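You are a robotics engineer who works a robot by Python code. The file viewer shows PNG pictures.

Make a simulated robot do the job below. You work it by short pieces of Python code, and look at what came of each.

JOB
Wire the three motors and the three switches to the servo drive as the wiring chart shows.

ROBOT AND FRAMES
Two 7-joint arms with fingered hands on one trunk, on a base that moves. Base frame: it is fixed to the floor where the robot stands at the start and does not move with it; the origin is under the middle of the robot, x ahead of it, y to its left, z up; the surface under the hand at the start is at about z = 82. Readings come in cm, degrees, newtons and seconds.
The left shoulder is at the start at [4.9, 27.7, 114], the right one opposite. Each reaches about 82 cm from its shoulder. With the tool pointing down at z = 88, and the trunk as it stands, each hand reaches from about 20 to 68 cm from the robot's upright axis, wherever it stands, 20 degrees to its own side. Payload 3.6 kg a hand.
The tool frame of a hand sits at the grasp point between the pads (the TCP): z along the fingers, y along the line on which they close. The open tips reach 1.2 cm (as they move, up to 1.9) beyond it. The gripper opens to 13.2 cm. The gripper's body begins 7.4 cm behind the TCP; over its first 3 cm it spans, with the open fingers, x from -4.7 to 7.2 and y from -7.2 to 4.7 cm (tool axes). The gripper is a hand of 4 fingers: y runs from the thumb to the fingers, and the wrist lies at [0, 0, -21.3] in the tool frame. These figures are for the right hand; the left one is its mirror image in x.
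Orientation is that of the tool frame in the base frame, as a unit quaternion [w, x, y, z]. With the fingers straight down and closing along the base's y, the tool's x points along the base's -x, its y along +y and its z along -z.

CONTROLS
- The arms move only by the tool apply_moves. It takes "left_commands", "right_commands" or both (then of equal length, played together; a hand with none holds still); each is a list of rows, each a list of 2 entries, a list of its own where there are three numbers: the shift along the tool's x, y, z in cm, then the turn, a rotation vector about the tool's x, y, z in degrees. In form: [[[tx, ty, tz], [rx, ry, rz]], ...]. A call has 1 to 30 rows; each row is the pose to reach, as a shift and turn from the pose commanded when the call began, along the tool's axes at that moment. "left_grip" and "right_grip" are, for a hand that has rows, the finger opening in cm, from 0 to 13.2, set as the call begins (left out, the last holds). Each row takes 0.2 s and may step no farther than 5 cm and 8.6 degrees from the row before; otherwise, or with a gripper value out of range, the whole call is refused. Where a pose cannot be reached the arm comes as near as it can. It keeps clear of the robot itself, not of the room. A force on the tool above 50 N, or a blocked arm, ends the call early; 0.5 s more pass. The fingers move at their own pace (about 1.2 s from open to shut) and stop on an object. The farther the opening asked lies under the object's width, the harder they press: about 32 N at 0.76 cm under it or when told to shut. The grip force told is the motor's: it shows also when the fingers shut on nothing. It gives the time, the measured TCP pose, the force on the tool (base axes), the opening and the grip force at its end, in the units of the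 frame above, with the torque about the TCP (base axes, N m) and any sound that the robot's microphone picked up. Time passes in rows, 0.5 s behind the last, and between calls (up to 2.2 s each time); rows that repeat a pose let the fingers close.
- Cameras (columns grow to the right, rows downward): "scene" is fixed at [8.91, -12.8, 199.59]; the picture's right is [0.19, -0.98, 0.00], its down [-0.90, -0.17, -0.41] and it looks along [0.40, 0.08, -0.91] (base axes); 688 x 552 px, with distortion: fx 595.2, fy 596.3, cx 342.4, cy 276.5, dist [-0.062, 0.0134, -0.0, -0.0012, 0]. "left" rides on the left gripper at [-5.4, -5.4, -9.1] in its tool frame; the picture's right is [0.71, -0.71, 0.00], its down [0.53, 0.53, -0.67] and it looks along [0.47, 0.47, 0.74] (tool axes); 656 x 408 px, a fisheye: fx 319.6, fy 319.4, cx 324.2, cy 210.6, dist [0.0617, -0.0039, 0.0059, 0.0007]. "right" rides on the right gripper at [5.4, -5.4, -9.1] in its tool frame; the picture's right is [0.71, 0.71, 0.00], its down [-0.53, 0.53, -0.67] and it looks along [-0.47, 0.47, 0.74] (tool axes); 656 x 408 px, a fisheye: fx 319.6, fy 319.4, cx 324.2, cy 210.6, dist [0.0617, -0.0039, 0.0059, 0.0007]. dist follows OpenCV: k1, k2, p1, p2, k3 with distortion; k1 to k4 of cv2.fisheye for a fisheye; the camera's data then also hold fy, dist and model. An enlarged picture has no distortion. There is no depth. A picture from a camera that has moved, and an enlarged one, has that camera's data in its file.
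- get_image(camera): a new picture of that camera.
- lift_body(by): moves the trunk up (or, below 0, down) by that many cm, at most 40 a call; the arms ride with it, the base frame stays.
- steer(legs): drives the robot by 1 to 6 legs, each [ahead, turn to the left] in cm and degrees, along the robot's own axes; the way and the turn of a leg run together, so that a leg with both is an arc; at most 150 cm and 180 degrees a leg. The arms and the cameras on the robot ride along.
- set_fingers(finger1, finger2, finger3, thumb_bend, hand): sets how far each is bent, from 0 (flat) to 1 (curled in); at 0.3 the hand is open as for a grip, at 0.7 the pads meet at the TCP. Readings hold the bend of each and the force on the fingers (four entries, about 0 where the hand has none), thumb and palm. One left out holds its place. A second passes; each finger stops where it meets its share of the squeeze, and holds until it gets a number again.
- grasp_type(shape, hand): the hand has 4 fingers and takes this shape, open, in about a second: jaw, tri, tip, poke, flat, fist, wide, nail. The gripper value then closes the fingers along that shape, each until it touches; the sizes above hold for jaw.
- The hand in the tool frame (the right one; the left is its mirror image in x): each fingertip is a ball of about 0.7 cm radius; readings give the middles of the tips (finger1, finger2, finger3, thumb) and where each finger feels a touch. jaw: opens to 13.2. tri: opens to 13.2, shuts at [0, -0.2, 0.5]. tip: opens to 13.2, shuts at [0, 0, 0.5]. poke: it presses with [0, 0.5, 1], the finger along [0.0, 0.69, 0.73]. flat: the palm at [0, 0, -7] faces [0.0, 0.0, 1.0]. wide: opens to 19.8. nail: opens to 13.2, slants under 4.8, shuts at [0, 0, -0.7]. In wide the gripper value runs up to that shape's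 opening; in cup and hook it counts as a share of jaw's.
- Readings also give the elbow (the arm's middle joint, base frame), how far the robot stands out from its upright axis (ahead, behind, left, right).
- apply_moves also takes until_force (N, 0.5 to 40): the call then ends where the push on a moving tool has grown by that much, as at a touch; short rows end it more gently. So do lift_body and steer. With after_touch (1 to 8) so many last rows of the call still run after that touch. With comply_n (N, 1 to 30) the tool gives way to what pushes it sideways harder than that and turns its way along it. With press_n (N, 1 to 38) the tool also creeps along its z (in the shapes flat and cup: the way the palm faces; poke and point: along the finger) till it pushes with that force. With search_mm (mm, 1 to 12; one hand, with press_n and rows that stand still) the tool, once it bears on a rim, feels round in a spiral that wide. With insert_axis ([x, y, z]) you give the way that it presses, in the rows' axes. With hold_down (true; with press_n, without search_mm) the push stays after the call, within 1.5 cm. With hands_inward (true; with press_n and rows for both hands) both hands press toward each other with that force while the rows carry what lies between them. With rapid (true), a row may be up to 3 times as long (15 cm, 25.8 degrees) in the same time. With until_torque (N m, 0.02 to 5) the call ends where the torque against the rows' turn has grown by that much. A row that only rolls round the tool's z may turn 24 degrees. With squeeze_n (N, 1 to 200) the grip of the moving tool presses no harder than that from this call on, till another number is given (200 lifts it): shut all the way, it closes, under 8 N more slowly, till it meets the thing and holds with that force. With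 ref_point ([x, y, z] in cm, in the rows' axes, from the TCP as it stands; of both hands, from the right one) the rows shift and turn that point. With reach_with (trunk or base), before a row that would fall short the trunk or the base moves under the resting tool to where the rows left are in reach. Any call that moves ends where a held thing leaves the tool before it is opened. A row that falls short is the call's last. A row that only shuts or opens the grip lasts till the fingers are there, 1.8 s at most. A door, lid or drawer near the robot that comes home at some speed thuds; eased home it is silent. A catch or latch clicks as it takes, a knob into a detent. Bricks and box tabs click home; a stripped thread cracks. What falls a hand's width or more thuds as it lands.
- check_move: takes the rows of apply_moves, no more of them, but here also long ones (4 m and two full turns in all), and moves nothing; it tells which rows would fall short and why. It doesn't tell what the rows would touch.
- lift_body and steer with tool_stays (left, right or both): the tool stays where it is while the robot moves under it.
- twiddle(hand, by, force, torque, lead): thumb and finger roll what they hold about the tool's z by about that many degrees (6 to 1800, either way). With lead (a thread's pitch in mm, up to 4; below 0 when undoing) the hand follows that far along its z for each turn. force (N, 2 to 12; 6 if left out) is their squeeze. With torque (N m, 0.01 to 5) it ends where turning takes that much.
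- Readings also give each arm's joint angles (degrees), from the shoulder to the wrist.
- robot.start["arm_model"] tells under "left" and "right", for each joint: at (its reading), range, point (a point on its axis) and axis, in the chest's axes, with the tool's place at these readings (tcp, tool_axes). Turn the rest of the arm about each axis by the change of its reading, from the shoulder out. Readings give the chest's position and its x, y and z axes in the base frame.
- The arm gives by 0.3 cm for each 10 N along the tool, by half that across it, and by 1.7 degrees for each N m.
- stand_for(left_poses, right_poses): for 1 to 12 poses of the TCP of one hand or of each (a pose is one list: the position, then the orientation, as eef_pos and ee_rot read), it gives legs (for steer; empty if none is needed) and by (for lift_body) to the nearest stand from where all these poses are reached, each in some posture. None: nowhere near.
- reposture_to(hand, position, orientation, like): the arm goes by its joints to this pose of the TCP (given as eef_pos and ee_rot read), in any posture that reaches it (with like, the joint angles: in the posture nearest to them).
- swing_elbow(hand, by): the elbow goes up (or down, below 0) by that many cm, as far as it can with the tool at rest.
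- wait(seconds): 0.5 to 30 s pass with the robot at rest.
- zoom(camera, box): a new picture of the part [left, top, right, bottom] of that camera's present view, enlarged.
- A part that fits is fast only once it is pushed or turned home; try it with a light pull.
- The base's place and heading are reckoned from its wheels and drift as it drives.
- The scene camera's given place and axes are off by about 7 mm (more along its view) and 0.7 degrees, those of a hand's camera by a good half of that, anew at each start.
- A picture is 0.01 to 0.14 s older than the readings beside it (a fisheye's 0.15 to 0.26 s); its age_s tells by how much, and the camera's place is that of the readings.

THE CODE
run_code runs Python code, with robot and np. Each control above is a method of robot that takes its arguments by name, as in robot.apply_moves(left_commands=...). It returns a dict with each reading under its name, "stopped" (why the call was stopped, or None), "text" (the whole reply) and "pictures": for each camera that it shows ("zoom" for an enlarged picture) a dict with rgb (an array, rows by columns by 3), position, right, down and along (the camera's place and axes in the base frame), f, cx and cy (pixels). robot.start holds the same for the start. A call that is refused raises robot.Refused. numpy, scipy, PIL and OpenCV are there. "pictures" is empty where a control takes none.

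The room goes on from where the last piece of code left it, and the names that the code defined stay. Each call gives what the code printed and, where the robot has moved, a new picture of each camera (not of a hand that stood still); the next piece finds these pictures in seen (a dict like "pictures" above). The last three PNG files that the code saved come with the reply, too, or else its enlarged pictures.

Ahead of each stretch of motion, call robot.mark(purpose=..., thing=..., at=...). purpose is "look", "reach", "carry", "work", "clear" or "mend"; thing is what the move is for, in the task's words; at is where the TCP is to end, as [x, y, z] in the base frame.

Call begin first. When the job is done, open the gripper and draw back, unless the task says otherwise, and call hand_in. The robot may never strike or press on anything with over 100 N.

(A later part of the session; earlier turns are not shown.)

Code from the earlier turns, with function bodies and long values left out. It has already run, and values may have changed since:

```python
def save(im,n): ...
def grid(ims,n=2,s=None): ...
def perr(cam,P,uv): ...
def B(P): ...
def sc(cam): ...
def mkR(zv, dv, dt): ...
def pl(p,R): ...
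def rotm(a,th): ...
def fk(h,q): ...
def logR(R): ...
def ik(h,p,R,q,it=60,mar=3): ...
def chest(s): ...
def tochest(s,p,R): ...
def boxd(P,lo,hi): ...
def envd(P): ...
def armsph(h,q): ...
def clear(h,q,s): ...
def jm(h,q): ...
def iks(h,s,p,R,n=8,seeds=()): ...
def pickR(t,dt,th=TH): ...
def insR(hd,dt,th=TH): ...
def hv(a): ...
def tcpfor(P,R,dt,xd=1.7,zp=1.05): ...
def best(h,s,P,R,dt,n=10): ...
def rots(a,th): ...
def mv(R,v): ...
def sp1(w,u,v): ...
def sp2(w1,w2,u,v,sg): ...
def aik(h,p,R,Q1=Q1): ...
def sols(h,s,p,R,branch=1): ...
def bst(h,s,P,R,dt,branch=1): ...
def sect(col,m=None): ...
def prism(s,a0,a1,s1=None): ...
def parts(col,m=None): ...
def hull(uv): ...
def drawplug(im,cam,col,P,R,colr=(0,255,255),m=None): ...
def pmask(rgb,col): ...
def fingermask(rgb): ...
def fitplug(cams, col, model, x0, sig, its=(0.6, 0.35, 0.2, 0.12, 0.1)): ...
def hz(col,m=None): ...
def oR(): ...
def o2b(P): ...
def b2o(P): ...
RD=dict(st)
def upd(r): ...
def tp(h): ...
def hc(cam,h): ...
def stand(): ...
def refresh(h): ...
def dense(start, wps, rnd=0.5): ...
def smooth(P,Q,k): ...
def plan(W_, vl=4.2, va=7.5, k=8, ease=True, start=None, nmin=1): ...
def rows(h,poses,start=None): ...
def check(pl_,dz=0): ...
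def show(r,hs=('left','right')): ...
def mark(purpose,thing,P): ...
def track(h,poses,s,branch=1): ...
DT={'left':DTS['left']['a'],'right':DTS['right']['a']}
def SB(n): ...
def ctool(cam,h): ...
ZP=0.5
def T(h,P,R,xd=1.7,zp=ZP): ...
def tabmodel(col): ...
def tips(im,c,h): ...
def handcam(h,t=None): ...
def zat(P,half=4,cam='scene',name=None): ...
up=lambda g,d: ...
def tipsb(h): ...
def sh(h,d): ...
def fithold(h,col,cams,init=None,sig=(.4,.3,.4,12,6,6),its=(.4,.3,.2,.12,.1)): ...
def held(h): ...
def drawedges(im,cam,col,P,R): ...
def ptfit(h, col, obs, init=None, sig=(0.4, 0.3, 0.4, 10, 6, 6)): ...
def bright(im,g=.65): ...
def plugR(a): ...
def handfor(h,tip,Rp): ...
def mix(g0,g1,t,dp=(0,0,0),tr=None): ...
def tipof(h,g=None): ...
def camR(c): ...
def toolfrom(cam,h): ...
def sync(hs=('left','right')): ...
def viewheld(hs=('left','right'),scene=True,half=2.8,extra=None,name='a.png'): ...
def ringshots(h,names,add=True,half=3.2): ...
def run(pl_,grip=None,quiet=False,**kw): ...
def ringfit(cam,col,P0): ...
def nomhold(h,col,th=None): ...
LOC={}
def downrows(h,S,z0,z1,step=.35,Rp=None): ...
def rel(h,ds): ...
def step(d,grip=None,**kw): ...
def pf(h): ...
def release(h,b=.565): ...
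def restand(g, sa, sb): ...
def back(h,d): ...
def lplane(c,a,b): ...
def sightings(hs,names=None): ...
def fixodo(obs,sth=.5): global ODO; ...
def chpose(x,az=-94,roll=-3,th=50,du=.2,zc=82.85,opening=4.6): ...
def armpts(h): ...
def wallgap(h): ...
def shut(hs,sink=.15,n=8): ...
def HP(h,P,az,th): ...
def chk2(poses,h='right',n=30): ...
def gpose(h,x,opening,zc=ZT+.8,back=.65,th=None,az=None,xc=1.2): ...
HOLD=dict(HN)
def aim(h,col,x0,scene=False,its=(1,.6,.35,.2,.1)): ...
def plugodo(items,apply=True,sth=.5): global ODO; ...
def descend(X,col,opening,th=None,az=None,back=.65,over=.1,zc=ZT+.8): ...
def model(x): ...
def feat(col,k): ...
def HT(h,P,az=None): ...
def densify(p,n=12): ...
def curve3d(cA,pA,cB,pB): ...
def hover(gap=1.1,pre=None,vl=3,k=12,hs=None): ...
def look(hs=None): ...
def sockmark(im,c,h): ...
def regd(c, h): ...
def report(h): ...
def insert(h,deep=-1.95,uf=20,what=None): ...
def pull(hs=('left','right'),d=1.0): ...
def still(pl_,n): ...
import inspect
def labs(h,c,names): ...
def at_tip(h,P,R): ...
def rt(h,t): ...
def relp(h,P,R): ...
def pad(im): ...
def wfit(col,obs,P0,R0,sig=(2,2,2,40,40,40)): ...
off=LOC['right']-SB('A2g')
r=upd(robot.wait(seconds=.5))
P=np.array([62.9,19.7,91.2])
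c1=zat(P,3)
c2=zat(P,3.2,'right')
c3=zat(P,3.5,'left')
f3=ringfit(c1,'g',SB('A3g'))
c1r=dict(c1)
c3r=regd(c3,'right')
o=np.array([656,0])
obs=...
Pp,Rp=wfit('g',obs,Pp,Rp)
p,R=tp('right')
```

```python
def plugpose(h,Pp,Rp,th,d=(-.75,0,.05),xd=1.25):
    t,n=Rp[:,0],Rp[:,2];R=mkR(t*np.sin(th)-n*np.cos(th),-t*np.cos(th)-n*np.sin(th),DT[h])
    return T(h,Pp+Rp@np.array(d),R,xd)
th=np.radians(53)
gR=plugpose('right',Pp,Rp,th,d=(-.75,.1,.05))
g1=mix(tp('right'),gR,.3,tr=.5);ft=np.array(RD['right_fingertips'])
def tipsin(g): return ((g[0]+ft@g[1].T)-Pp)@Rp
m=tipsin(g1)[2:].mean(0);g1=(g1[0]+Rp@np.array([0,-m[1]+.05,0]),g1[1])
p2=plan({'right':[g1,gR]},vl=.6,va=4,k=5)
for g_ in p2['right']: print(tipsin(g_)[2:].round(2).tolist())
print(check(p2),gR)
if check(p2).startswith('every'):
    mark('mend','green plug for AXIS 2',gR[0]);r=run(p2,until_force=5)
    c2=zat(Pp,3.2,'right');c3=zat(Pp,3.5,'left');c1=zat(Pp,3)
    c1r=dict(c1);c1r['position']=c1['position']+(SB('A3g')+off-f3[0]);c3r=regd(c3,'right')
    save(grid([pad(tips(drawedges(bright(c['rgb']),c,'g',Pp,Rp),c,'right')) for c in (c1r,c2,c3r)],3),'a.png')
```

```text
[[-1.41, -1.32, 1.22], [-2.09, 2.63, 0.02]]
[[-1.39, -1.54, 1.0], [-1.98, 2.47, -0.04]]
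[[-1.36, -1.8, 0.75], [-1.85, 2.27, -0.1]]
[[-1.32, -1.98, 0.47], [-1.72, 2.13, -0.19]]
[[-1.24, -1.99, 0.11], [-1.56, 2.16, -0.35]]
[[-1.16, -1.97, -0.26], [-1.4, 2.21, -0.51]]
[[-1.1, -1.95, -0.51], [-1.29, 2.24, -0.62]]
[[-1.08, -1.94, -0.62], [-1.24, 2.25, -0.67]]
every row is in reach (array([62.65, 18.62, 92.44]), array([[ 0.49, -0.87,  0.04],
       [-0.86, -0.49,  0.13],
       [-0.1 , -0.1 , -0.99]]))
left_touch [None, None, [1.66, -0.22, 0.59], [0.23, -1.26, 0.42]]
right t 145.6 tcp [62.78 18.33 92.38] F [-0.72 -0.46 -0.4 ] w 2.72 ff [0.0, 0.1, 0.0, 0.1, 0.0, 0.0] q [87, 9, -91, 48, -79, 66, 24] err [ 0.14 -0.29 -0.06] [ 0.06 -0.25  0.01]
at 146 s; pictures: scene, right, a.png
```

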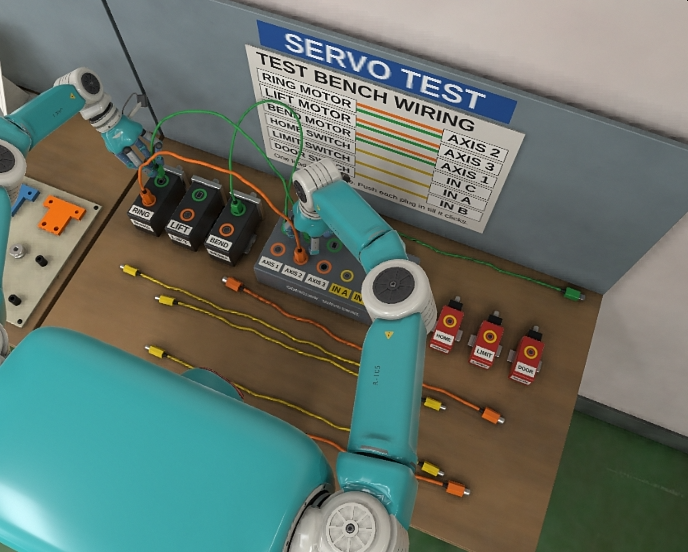

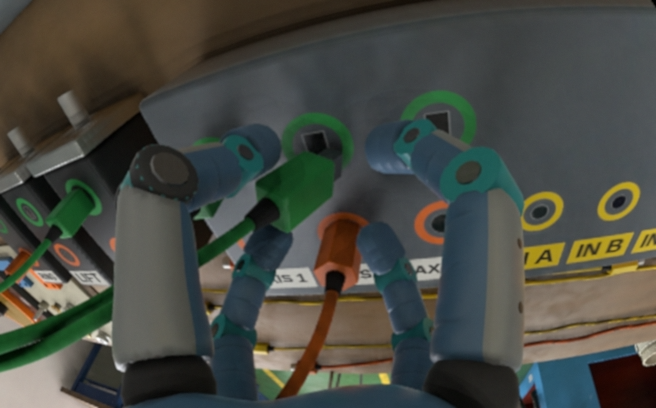

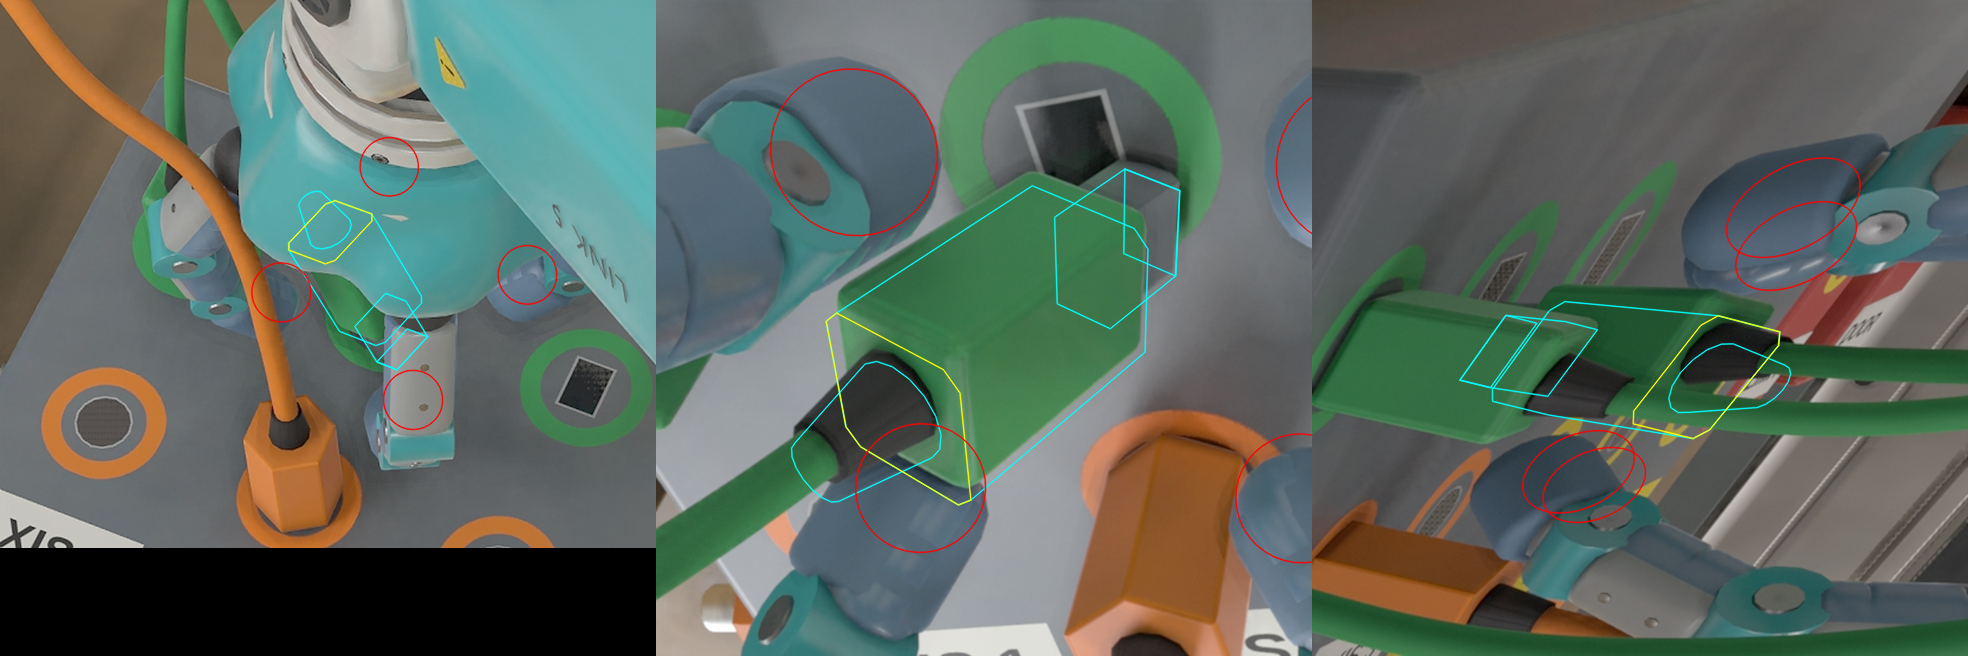

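```python
r=step({'right':[[-.05,.3,-.1]]})
r=upd(robot.set_fingers(hand='right',finger1=.66,finger2=.66,finger3=.8,thumb_bend=.8));sync(['right'])
print(r['stopped'],RD['right_bend'],RD['right_finger forces'],RD['right_fingertips'],RD['right_finger_force'],r.get('heard'))
r=upd(robot.wait(seconds=.6));sync(['right'])
print(r['stopped'],RD['right_bend'],RD['right_finger forces'],RD['right_fingertips'],RD['right_touch'],B(RD['right_contact_force']))
p,R=tp('right');HOLD['right']=(R.T@(Pp-p),R.T@Rp);print(HOLD['right'])
look(['right'])
```

```text
right t 146.5 tcp [62.59 18.8  92.35] F [ 0.15  0.24 -0.8 ] w 2.72 ff [0.1, 0.0, 0.0, 0.0, 0.0, 0.0]
None [0.67, 0.53, 0.73, 0.9] [0.0, 13.9, 0.0, 0.0, 0.1, 0.1] [[1.21, -0.01, 0.56], [0.04, 3.21, 1.09], [-0.58, 0.03, -0.16], [-0.05, 0.76, -0.18]] 7.4 None
None [0.66, 0.51, 0.74, 0.94] [0.0, 15.1, 0.1, 0.1, 22.1, 0.0] [[1.28, -0.01, 0.48], [0.01, 3.53, 1.08], [-0.2, -0.02, 0.04], [-0.05, 1.1, -0.43]] [None, [0.08, 3.34, 0.73], None, [-0.11, 0.92, 0.11]] [-0.1  -0.02 -0.3 ]
(array([-0.47, -0.49,  1.01]), array([[ 0.43,  0.71,  0.56],
       [ 0.43, -0.71,  0.56],
       [ 0.8 ,  0.  , -0.6 ]]))
right A2g ring (array([63.23, 19.07, 88.96]), np.float64(1.6103490497774426), 71) model [63.51 18.86 88.96] tip-ring [-0.77 -0.74  0.12] axis [-0.13 -0.47 -0.87] [ 0.96 -0.27 -0.  ]
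at 149 s; pictures: scene, right, a.png
```

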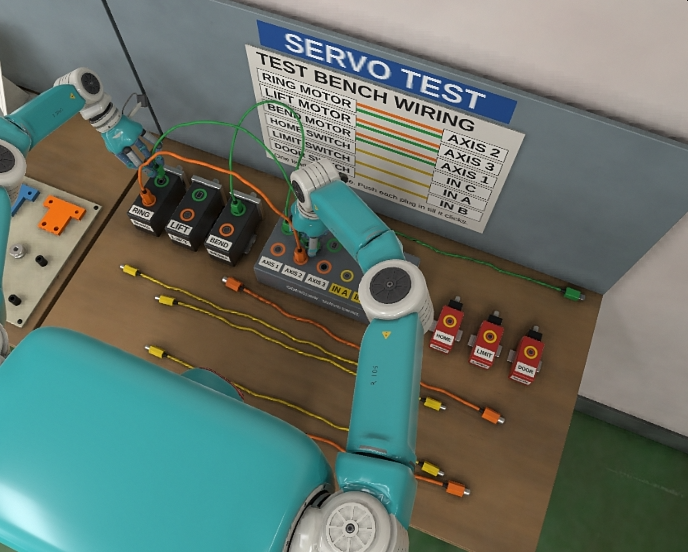

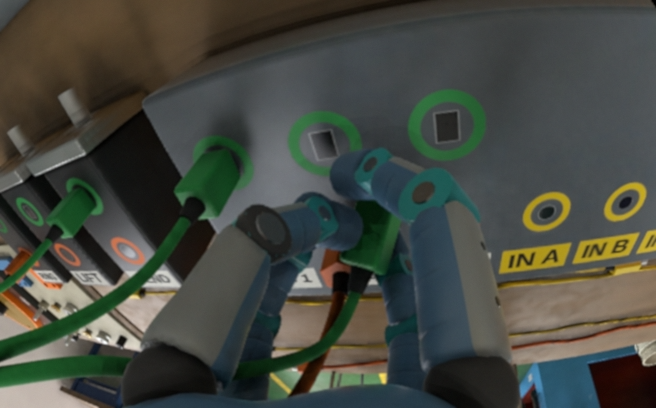

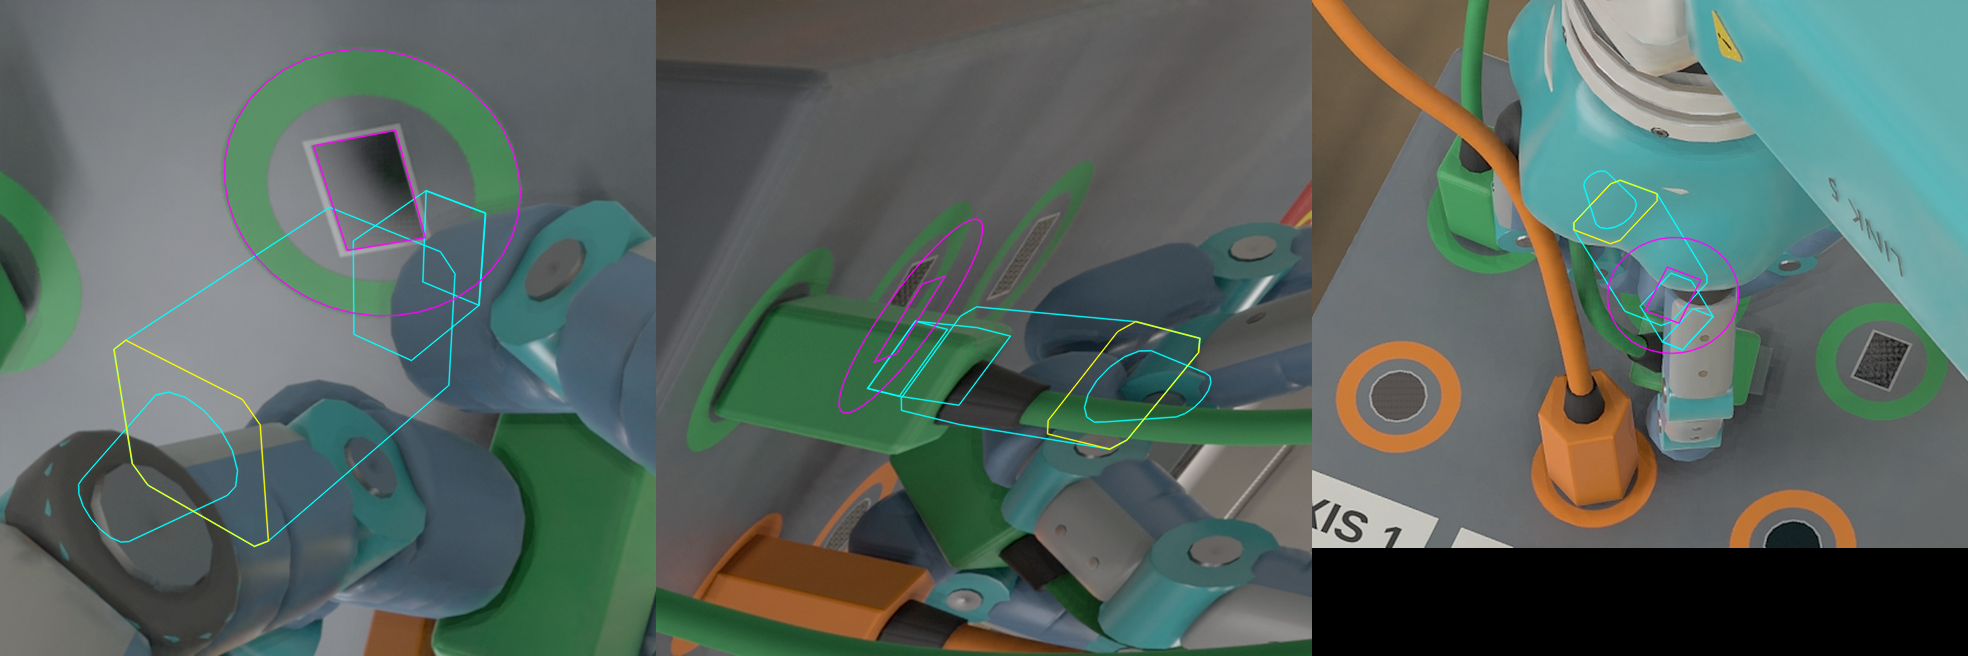

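```python
r=upd(robot.wait(seconds=.5));sync(['right'])
print(r['stopped'],RD['right_bend'],RD['right_finger forces'],RD['right_fingertips'],RD['right_touch'],B(RD['right_contact_force']))
p,R=tp('right');P=p+R@np.array([0.3,2.2,.8]);print(P)
c1=zat(P,3);c2=zat(P,4,'right');c3=zat(P,4.5,'left')
f3=ringfit(c1,'g',SB('A3g'));print(f3);off=LOC['right']-SB('A2g')
c1r=dict(c1);c1r['position']=c1['position']+(SB('A3g')+off-f3[0]);c3r=c3
save(grid([pad(tips(bright(c['rgb']),c,'right')) for c in (c1r,c2,c3r)],3),'a.png')
```

```text
None [0.66, 0.51, 0.74, 0.94] [0.0, 15.5, 0.0, 0.0, 22.9, 0.1] [[1.28, -0.01, 0.48], [0.01, 3.53, 1.08], [-0.2, -0.02, 0.04], [-0.05, 1.1, -0.43]] [None, [0.03, 3.34, 0.73], None, [-0.1, 1.06, -0.08]] [-0.1  -0.02  0.3 ]
[60.85 17.59 91.31]
(array([63.54, 13.67, 88.96]), np.float64(1.6006136207305102), 72)
at 149 s; pictures: scene, a.png
```

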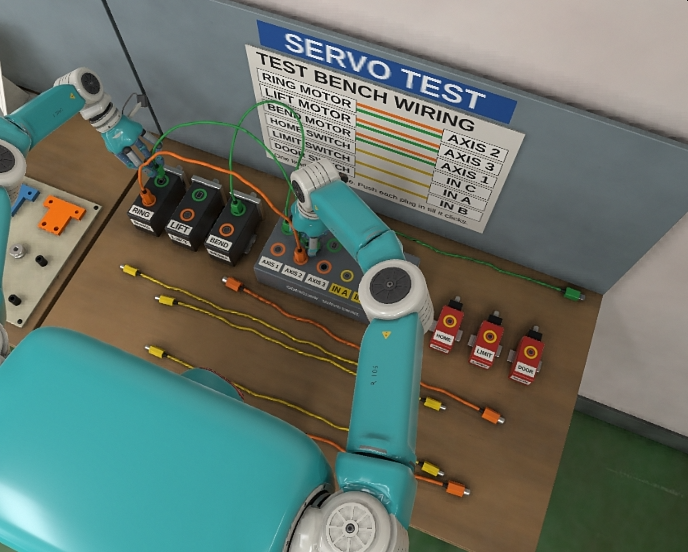

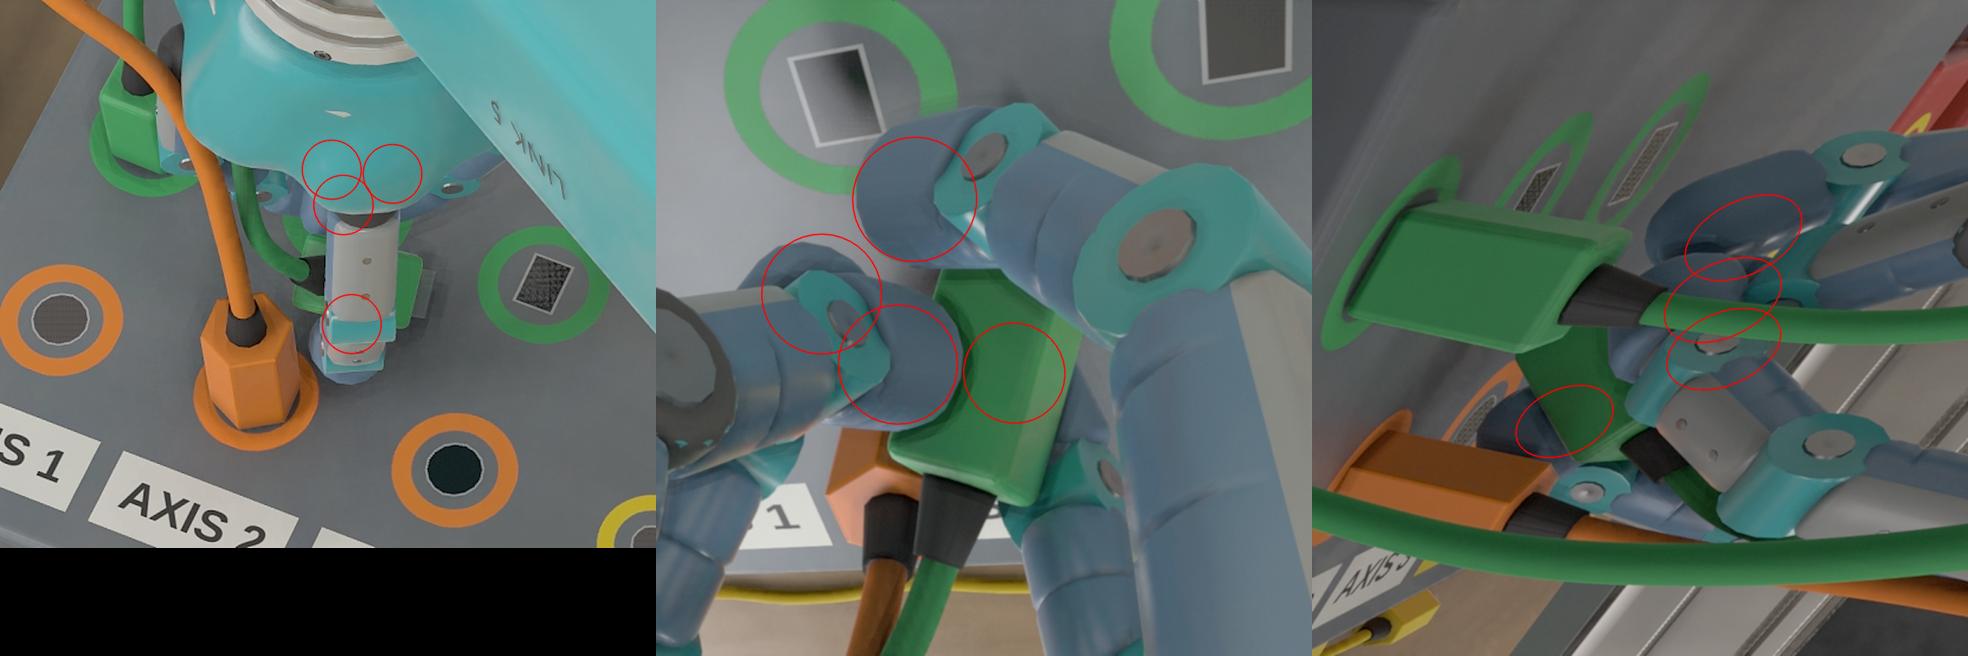

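```python
obs=[(c2,'c-+-',(890,455)-o,.05),(c2,'c-++',(1000,497)-o,.05),(c2,'c--+',(1035,500)-o,.06),(c2,'c+-+',(1080,335)-o,.1),(c2,'rel',(937,562)-o,.07),
 (c1r,'q++',(437,272),.08),(c1r,'q-+',(430,319),.08),(c1r,'c+++',(421,257),.06),(c1r,'c+-+',(410,324),.06),(c1r,'c--+',(294,305),.1),(c1r,'rel',(302,268),.1)]
t0=R@np.array([.7,0,.7]);y0=-R[:,1]
Pp,Rp=wfit('g',obs,P,np.c_[t0/np.linalg.norm(t0),y0,np.cross(t0/np.linalg.norm(t0),y0)])
print(Pp,Rp,'tip',Pp+Rp@feat('g','tip'),'rel',Pp+Rp@feat('g','rel'))
save(grid([pad(tips(drawedges(bright(c['rgb']),c,'g',Pp,Rp),c,'right')) for c in (c1r,c2,c3r)],3),'a.png')
HOLD['right']=(R.T@(Pp-p),R.T@Rp);print('in tool',HOLD['right'])
print('tips in plug frame',(tipsb('right')-Pp)@Rp, 'touch',[(p+R@np.array(t)-Pp)@Rp for t in RD['right_touch'] if t])
gI=HT('right',SB('A2g')+[0,0,1.1]);print(gI)
```

```text
sd [0.03 0.03 0.04 1.96 0.93 0.93] res [0.09, 0.02, 0.19, 0.29, 0.14, 0.07, 0.14, 0.15, 0.09, 1.01, 0.23]
[60.29 17.39 91.81] [[ 0.5   0.85 -0.17]
 [-0.4   0.05 -0.92]
 [-0.77  0.53  0.36]] tip [61.63 16.33 89.73] rel [59.06 18.37 93.72]
in tool (array([0.15, 2.73, 0.26]), array([[ 0.66,  0.33,  0.67],
       [-0.16, -0.81,  0.56],
       [ 0.73, -0.48, -0.48]]))
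tips in plug frame [[ 1.36  2.5  -0.88]
 [ 0.38 -1.09 -0.04]
 [ 0.07  2.23 -1.67]
 [-0.36  1.59 -0.71]] touch [array([ 0.17, -0.76,  0.03]), array([-0.13,  1.44, -0.94])]
(array([65.8 , 20.37, 92.59]), array([[ 0.33, -0.81, -0.48],
       [-0.67, -0.56,  0.48],
       [-0.66,  0.16, -0.73]]))
at 149 s; pictures: a.png
```

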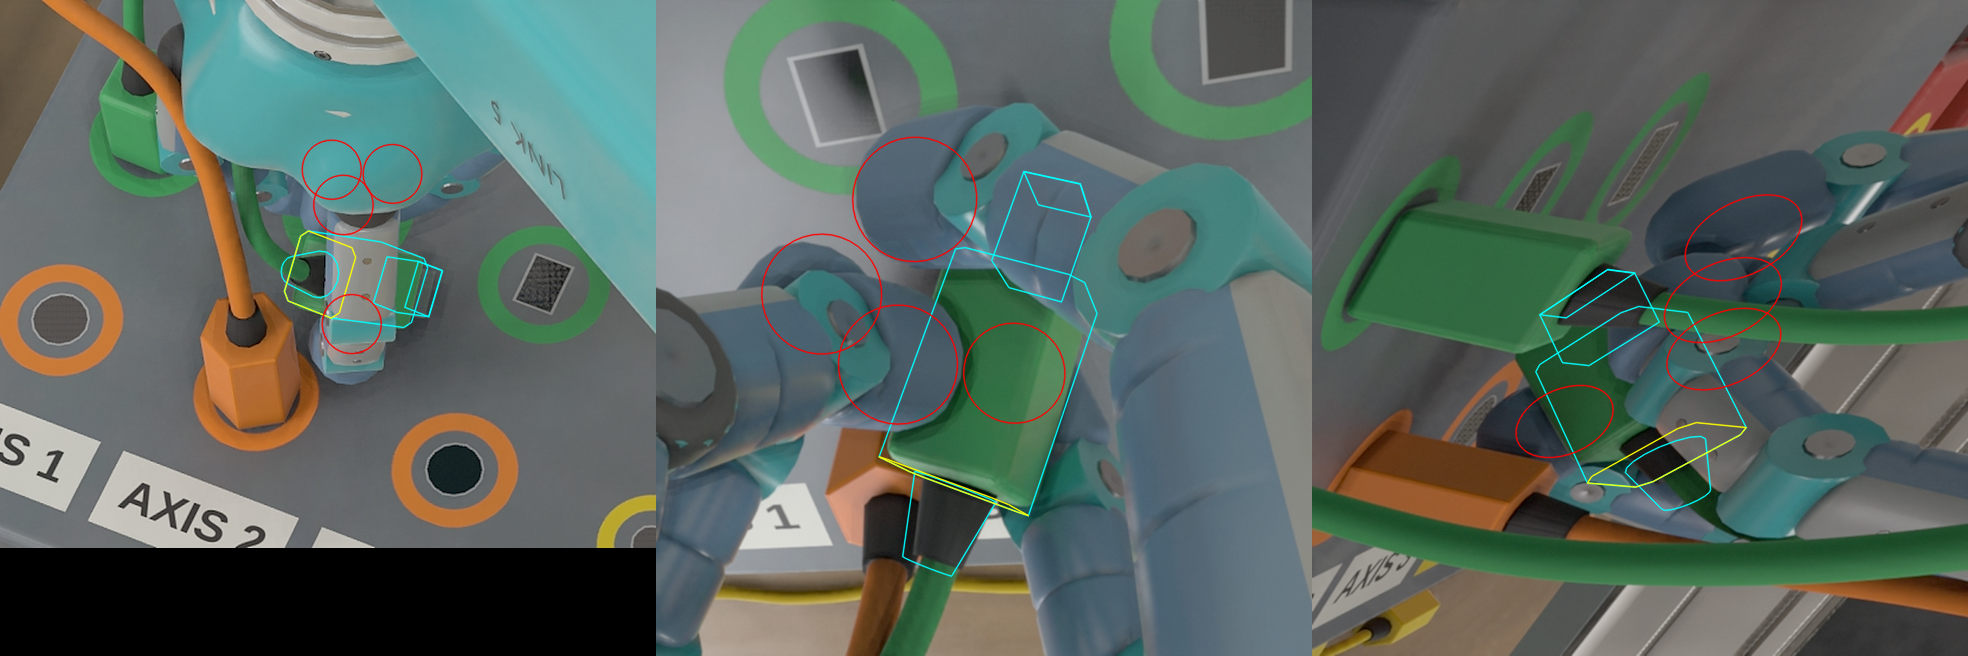

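```python
obs[9]=(c1r,'c---',(294,305),.1)
Pp,Rp=wfit('g',obs,Pp,Rp)
print(Pp,Rp,'tip',Pp+Rp@feat('g','tip'),'rel',Pp+Rp@feat('g','rel'))
save(grid([pad(tips(drawedges(bright(c['rgb']),c,'g',Pp,Rp),c,'right')) for c in (c1r,c2,c3r)],3),'a.png')
HOLD['right']=(R.T@(Pp-p),R.T@Rp);print('in tool',HOLD['right'])
print('tips in plug frame',(tipsb('right')-Pp)@Rp, 'touch',[(p+R@np.array(t)-Pp)@Rp for t in RD['right_touch'] if t])
gI=HT('right',SB('A2g')+[0,0,1.1]);print(gI, 'wrist',gI[0]-21.3*gI[1][:,2],'cam',gI[0]+gI[1]@[5.4,-5.4,-9.1])
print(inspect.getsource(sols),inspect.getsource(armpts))
```

```text
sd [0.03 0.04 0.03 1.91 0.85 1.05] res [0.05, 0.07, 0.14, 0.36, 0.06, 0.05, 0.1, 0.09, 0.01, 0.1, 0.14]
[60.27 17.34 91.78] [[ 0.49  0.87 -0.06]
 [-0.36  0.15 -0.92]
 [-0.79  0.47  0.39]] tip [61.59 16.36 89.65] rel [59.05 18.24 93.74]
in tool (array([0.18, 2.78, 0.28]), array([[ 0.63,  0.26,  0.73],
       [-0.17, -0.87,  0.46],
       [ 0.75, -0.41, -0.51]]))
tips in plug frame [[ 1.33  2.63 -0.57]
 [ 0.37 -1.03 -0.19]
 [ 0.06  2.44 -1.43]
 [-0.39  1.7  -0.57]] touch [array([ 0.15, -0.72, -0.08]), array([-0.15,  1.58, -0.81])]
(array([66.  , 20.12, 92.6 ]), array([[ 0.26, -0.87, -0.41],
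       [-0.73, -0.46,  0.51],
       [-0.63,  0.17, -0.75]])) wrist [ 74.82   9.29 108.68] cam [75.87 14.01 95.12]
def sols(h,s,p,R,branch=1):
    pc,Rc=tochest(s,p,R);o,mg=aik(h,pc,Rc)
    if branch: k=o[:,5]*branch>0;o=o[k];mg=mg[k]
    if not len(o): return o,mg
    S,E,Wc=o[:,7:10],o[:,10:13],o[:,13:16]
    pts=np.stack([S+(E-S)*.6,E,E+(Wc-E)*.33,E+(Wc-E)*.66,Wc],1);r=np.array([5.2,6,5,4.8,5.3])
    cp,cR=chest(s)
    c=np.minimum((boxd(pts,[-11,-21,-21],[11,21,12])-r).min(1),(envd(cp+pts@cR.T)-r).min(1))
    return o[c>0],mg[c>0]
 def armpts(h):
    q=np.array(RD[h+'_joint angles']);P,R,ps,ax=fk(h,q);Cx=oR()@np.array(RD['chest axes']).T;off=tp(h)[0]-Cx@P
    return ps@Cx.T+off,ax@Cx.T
at 149 s; pictures: a.png
```

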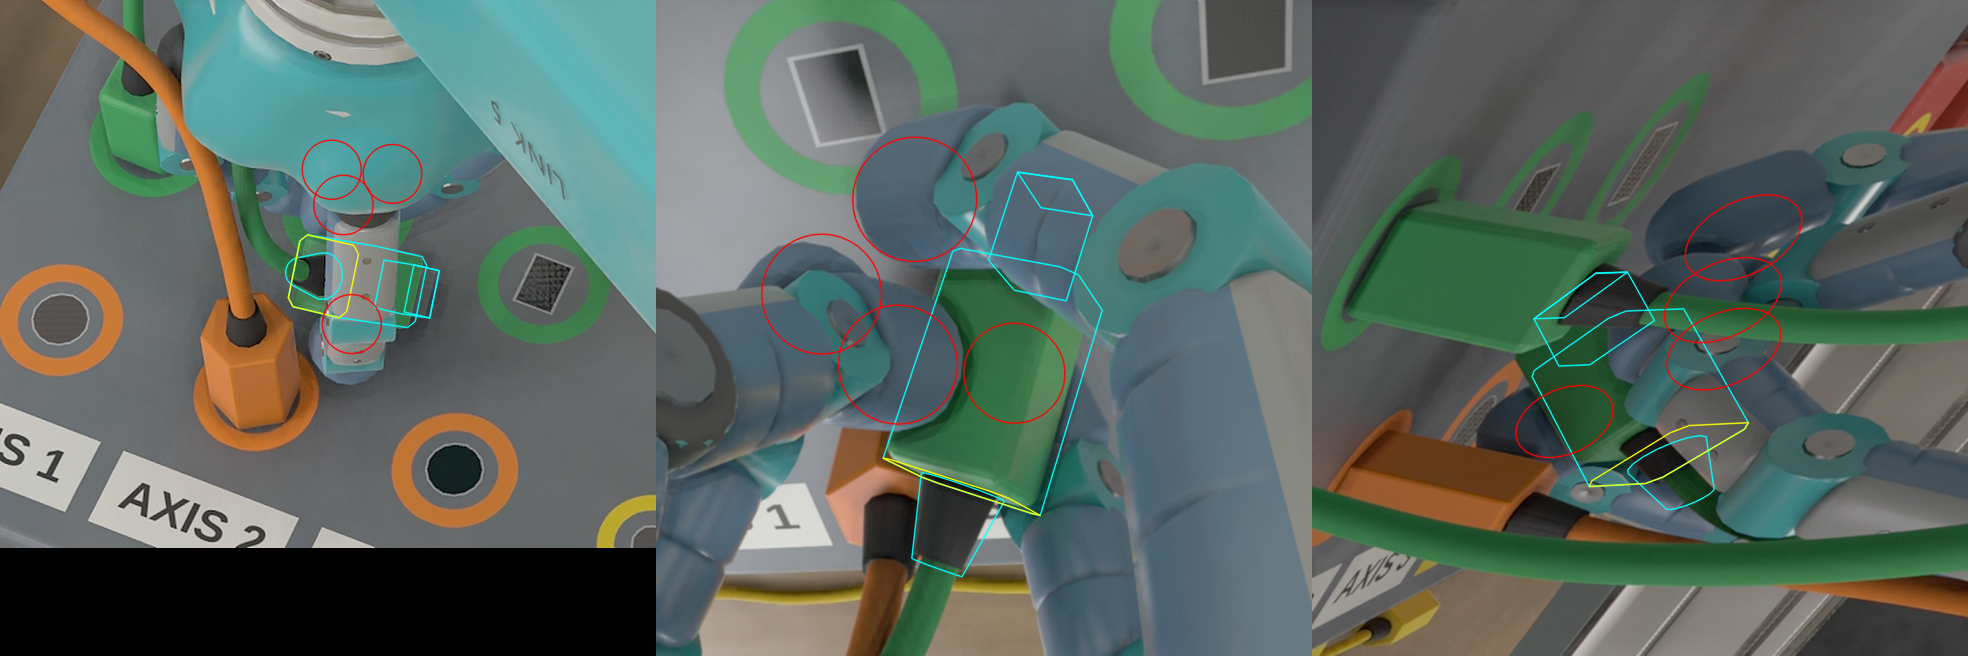

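```python
p,R=tp('right');Rn=rotm(np.array([0,1.,0]),np.radians(10))@R
gD=at_tip('right',(63.6,16.9,89.3),Rn);print(gD,gD[0]-21.3*Rn[:,2],(Rn@HOLD['right'][1])[:,0], gD[0]+np.array(RD['right_fingertips'])@Rn.T)
p2=plan({'right':[gD]},vl=1,va=4,k=3);c=check(p2);print(c)
if c.startswith('every'):
    mark('mend','green plug for AXIS 2',gD[0]);r=run(p2,until_force=4)
    r=step({'right':[[0,0,0]]*4},grip={'right':4.2})
    print(RD['right_bend'],RD['right_fingertips'])
```

```text
(array([65.04, 19.35, 91.79]), array([[ 0.47, -0.87, -0.13],
       [-0.86, -0.48,  0.13],
       [-0.18,  0.05, -0.98]])) [ 67.88  16.53 112.71] [ 0.35 -0.36 -0.86] [[65.59 18.31 91.08]
 [61.82 17.77 90.91]
 [64.96 19.54 91.78]
 [64.12 18.8  92.28]]
right hand would fall short: row 3, 4, 5 (row 3: the arm is stretched; short by 0.5 cm and 2.0 degrees; no clear posture reaches the last pose from here; it does with the base 10.0 cm ahead and 0.0 to the left; it does with the tool turned by [9.0, -28.0, -5.0] degrees about the base axes; with reach_with the robot looks for a place from which the rows are in reach)
at 149 s; pictures: scene
```

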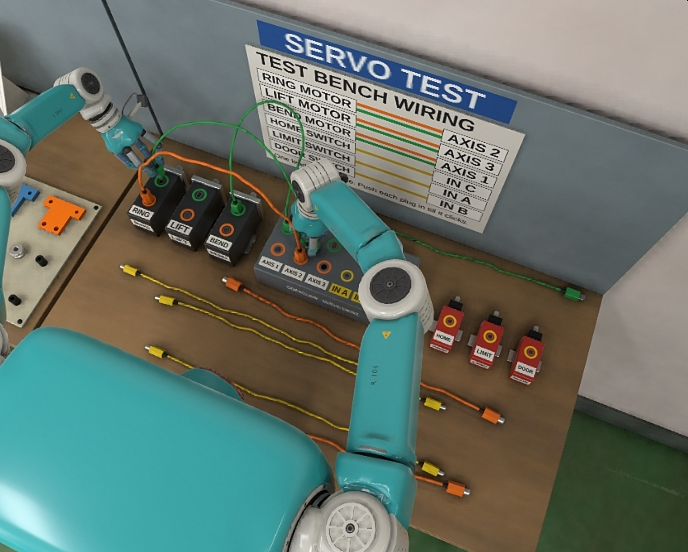

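```python
P=np.array([63.3,18,91.2])
c1=zat(P,4);c2=zat(P,4.5,'right');c3=zat(P,4.5,'left')
save(grid([pad(bright(c['rgb'])) for c in (c1,c2,c3)],3),'a.png')
```

```text
at 149 s; pictures: a.png
```

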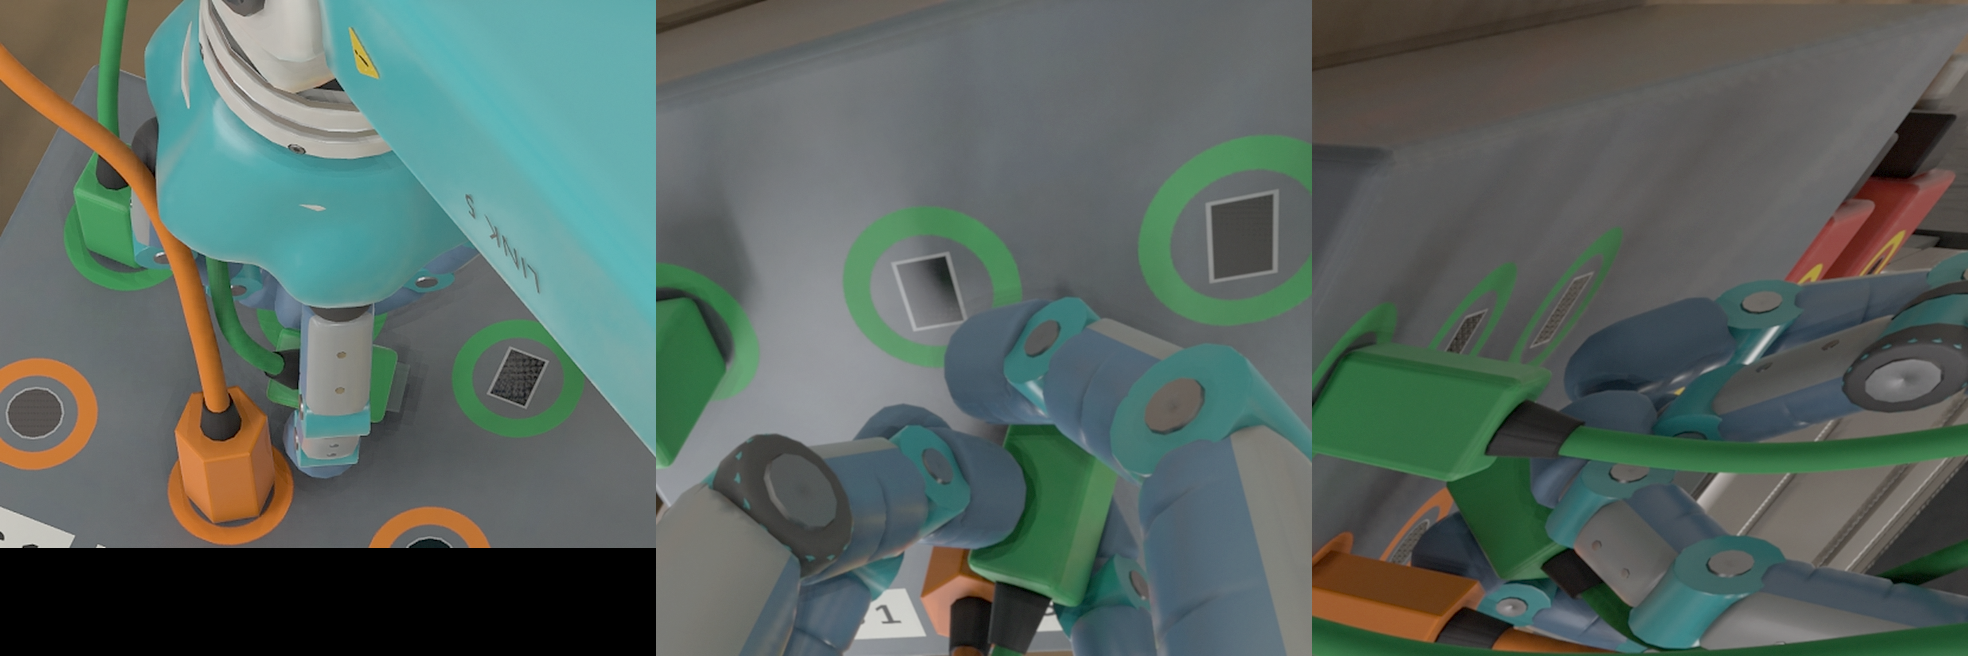

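```python
p,R=tp('right');Rn=rotm(np.array([1.,0,0]),np.radians(12))@R
gD=at_tip('right',(63.7,17.3,89.3),Rn);print(gD,gD[0]-21.3*Rn[:,2],(Rn@HOLD['right'][1])[:,0], gD[0]+np.array(RD['right_fingertips'])@Rn.T)
p2=plan({'right':[gD]},vl=1,va=4,k=3);c=check(p2);print(c)
if c.startswith('every'):
    mark('mend','green plug for AXIS 2',gD[0]);r=run(p2,until_force=4)
    r=step({'right':[[0,0,0]]*5},grip={'right':4.2})
    print(RD['right_bend'],RD['right_fingertips'])
    P=np.array([63.3,18,91.2])
    c1=zat(P,4);c2=zat(P,4.5,'right');c3=zat(P,4.5,'left')
    save(grid([pad(bright(c['rgb'])) for c in (c1,c2,c3)],3),'a.png')
```

```text
(array([64.69, 19.13, 92.45]), array([[ 0.49, -0.87,  0.04],
       [-0.83, -0.45,  0.34],
       [-0.27, -0.2 , -0.94]])) [ 63.85  11.99 112.5 ] [ 0.49 -0.19 -0.85] [[65.35 18.24 91.65]
 [61.67 17.89 90.73]
 [64.61 19.32 92.47]
 [63.69 18.53 92.65]]
every row is in reach
left_touch [None, None, [1.53, -0.36, 0.6], [0.12, -1.38, 0.38]]
right_touch [None, [0.07, 3.35, 0.75], None, [-0.04, 1.0, -0.02]]
right t 150.8 tcp [64.93 19.16 92.43] F [ 0.14 -0.17  1.  ] w 0.51 ff [0.0, 15.5, 0.1, 0.0, 22.7, 0.0] q [83, 12, -85, 46, -76, 59, 15] err [ 0.23  0.02 -0.02] [-0.09 -0.01  0.11]
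left_mean force [-0.16, 0.04, -0.25]
right_mean force [-0.06, 0.13, 0.11]
right t 153.7 tcp [64.81 19.04 92.52] F [-0.03 -0.31  0.4 ] w 4.19 ff [0.0, 0.0, 0.0, 0.0, 0.0, 0.0]
[0.57, 0.57, 0.57, 0.57] [[2.83, -0.06, 0.52], [0.02, 2.63, 0.53], [-2.79, -0.12, 0.49], [-0.02, -2.85, 0.58]]
at 154 s; pictures: scene, right, a.png
```

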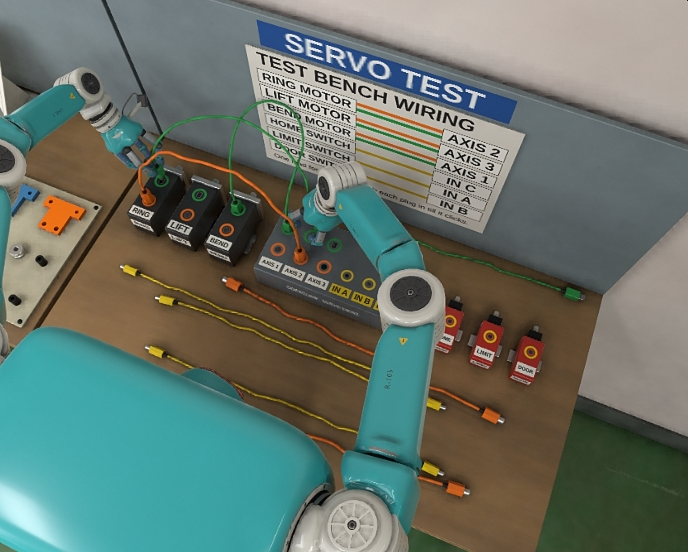

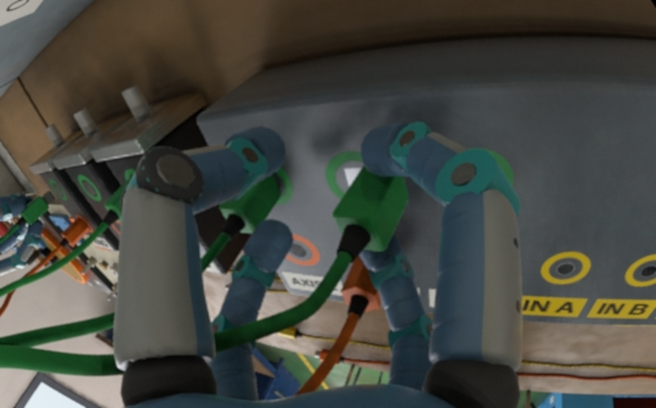

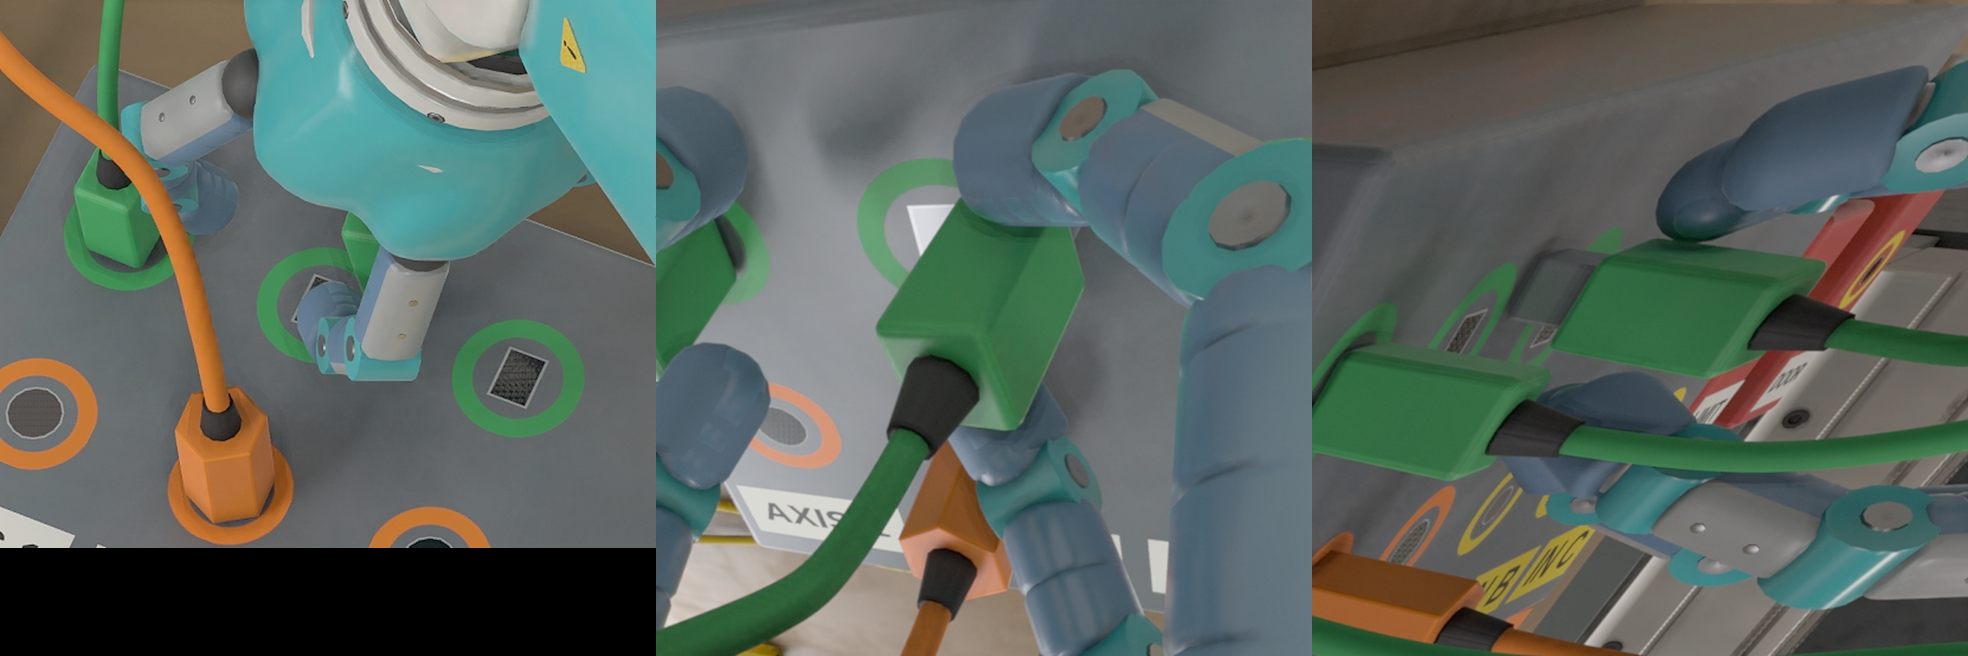

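```python
r=upd(robot.wait(seconds=.5));sync(['left','right'])
c1=zat(P,4);c2=zat(P,4.5,'right');c3=zat(P,4.5,'left')
f=ringfit(c2,'g',LOC['right']);print(f,LOC['right'])
o2=np.array([1312,0])
c3r=dict(c3);d=perr(c3,LOC['right'],(1466,333)-o2);print(d);c3r['position']=c3['position']+d
obs=[(c2,'c-+-',(880,330)-o,.05),(c2,'c-++',(985,372)-o,.1),(c2,'c--+',(1018,428)-o,.05),(c2,'c+-+',(1083,285)-o,.05),(c2,'c++-',(960,205)-o,.08),(c2,'rel',(912,440)-o,.07),
 (c3r,'c++-',(1608,254)-o2,.15),(c3r,'c+--',(1552,345)-o2,.15),(c3r,'c---',(1722,373)-o2,.15),(c3r,'c-++',(1825,262)-o2,.15),(c3r,'rel',(1846,334)-o2,.15),(c3r,'q--',(1507,318)-o2,.15)]
Pp,Rp=wfit('g',obs,np.array([64.3,17.5,91.7]),plugR(90))
print(Pp,Rp,'tip',Pp+Rp@feat('g','tip'),'rel',Pp+Rp@feat('g','rel'))
save(grid([pad(tips(drawedges(bright(c['rgb']),c,'g',Pp,Rp),c,'right')) for c in (c1,c2,c3r)],3),'a.png')
p,R=tp('right');print('in tool',R.T@(Pp-p),R.T@Rp)
print('tips in plug frame',(tipsb('right')-Pp)@Rp)
```

```text
(array([63.33, 19.01, 88.96]), np.float64(1.560356636196031), 36) [63.23 19.07 88.96]
[-0.43  0.1  -0.06]
sd [0.04 0.04 0.03 1.94 1.05 1.04] res [0.06, 0.34, 0.02, 0.08, 0.02, 0.08, 0.07, 0.22, 0.3, 0.05, 0.24, 0.23]
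[64.03 17.48 91.63] [[ 0.04  1.    0.09]
 [-0.15  0.09 -0.98]
 [-0.99  0.02  0.15]] tip [64.13 17.08 88.97] rel [63.93 17.85 94.08]
in tool [1.14 1.57 0.28] [[ 0.41  0.41  0.82]
 [ 0.23 -0.91  0.34]
 [ 0.88  0.05 -0.47]]
tips in plug frame [[ 0.52  2.19  0.71]
 [ 0.01 -1.41 -0.67]
 [-1.81 -0.06 -3.88]
 [-1.23  3.57 -2.6 ]]
at 154 s; pictures: scene, a.png
```

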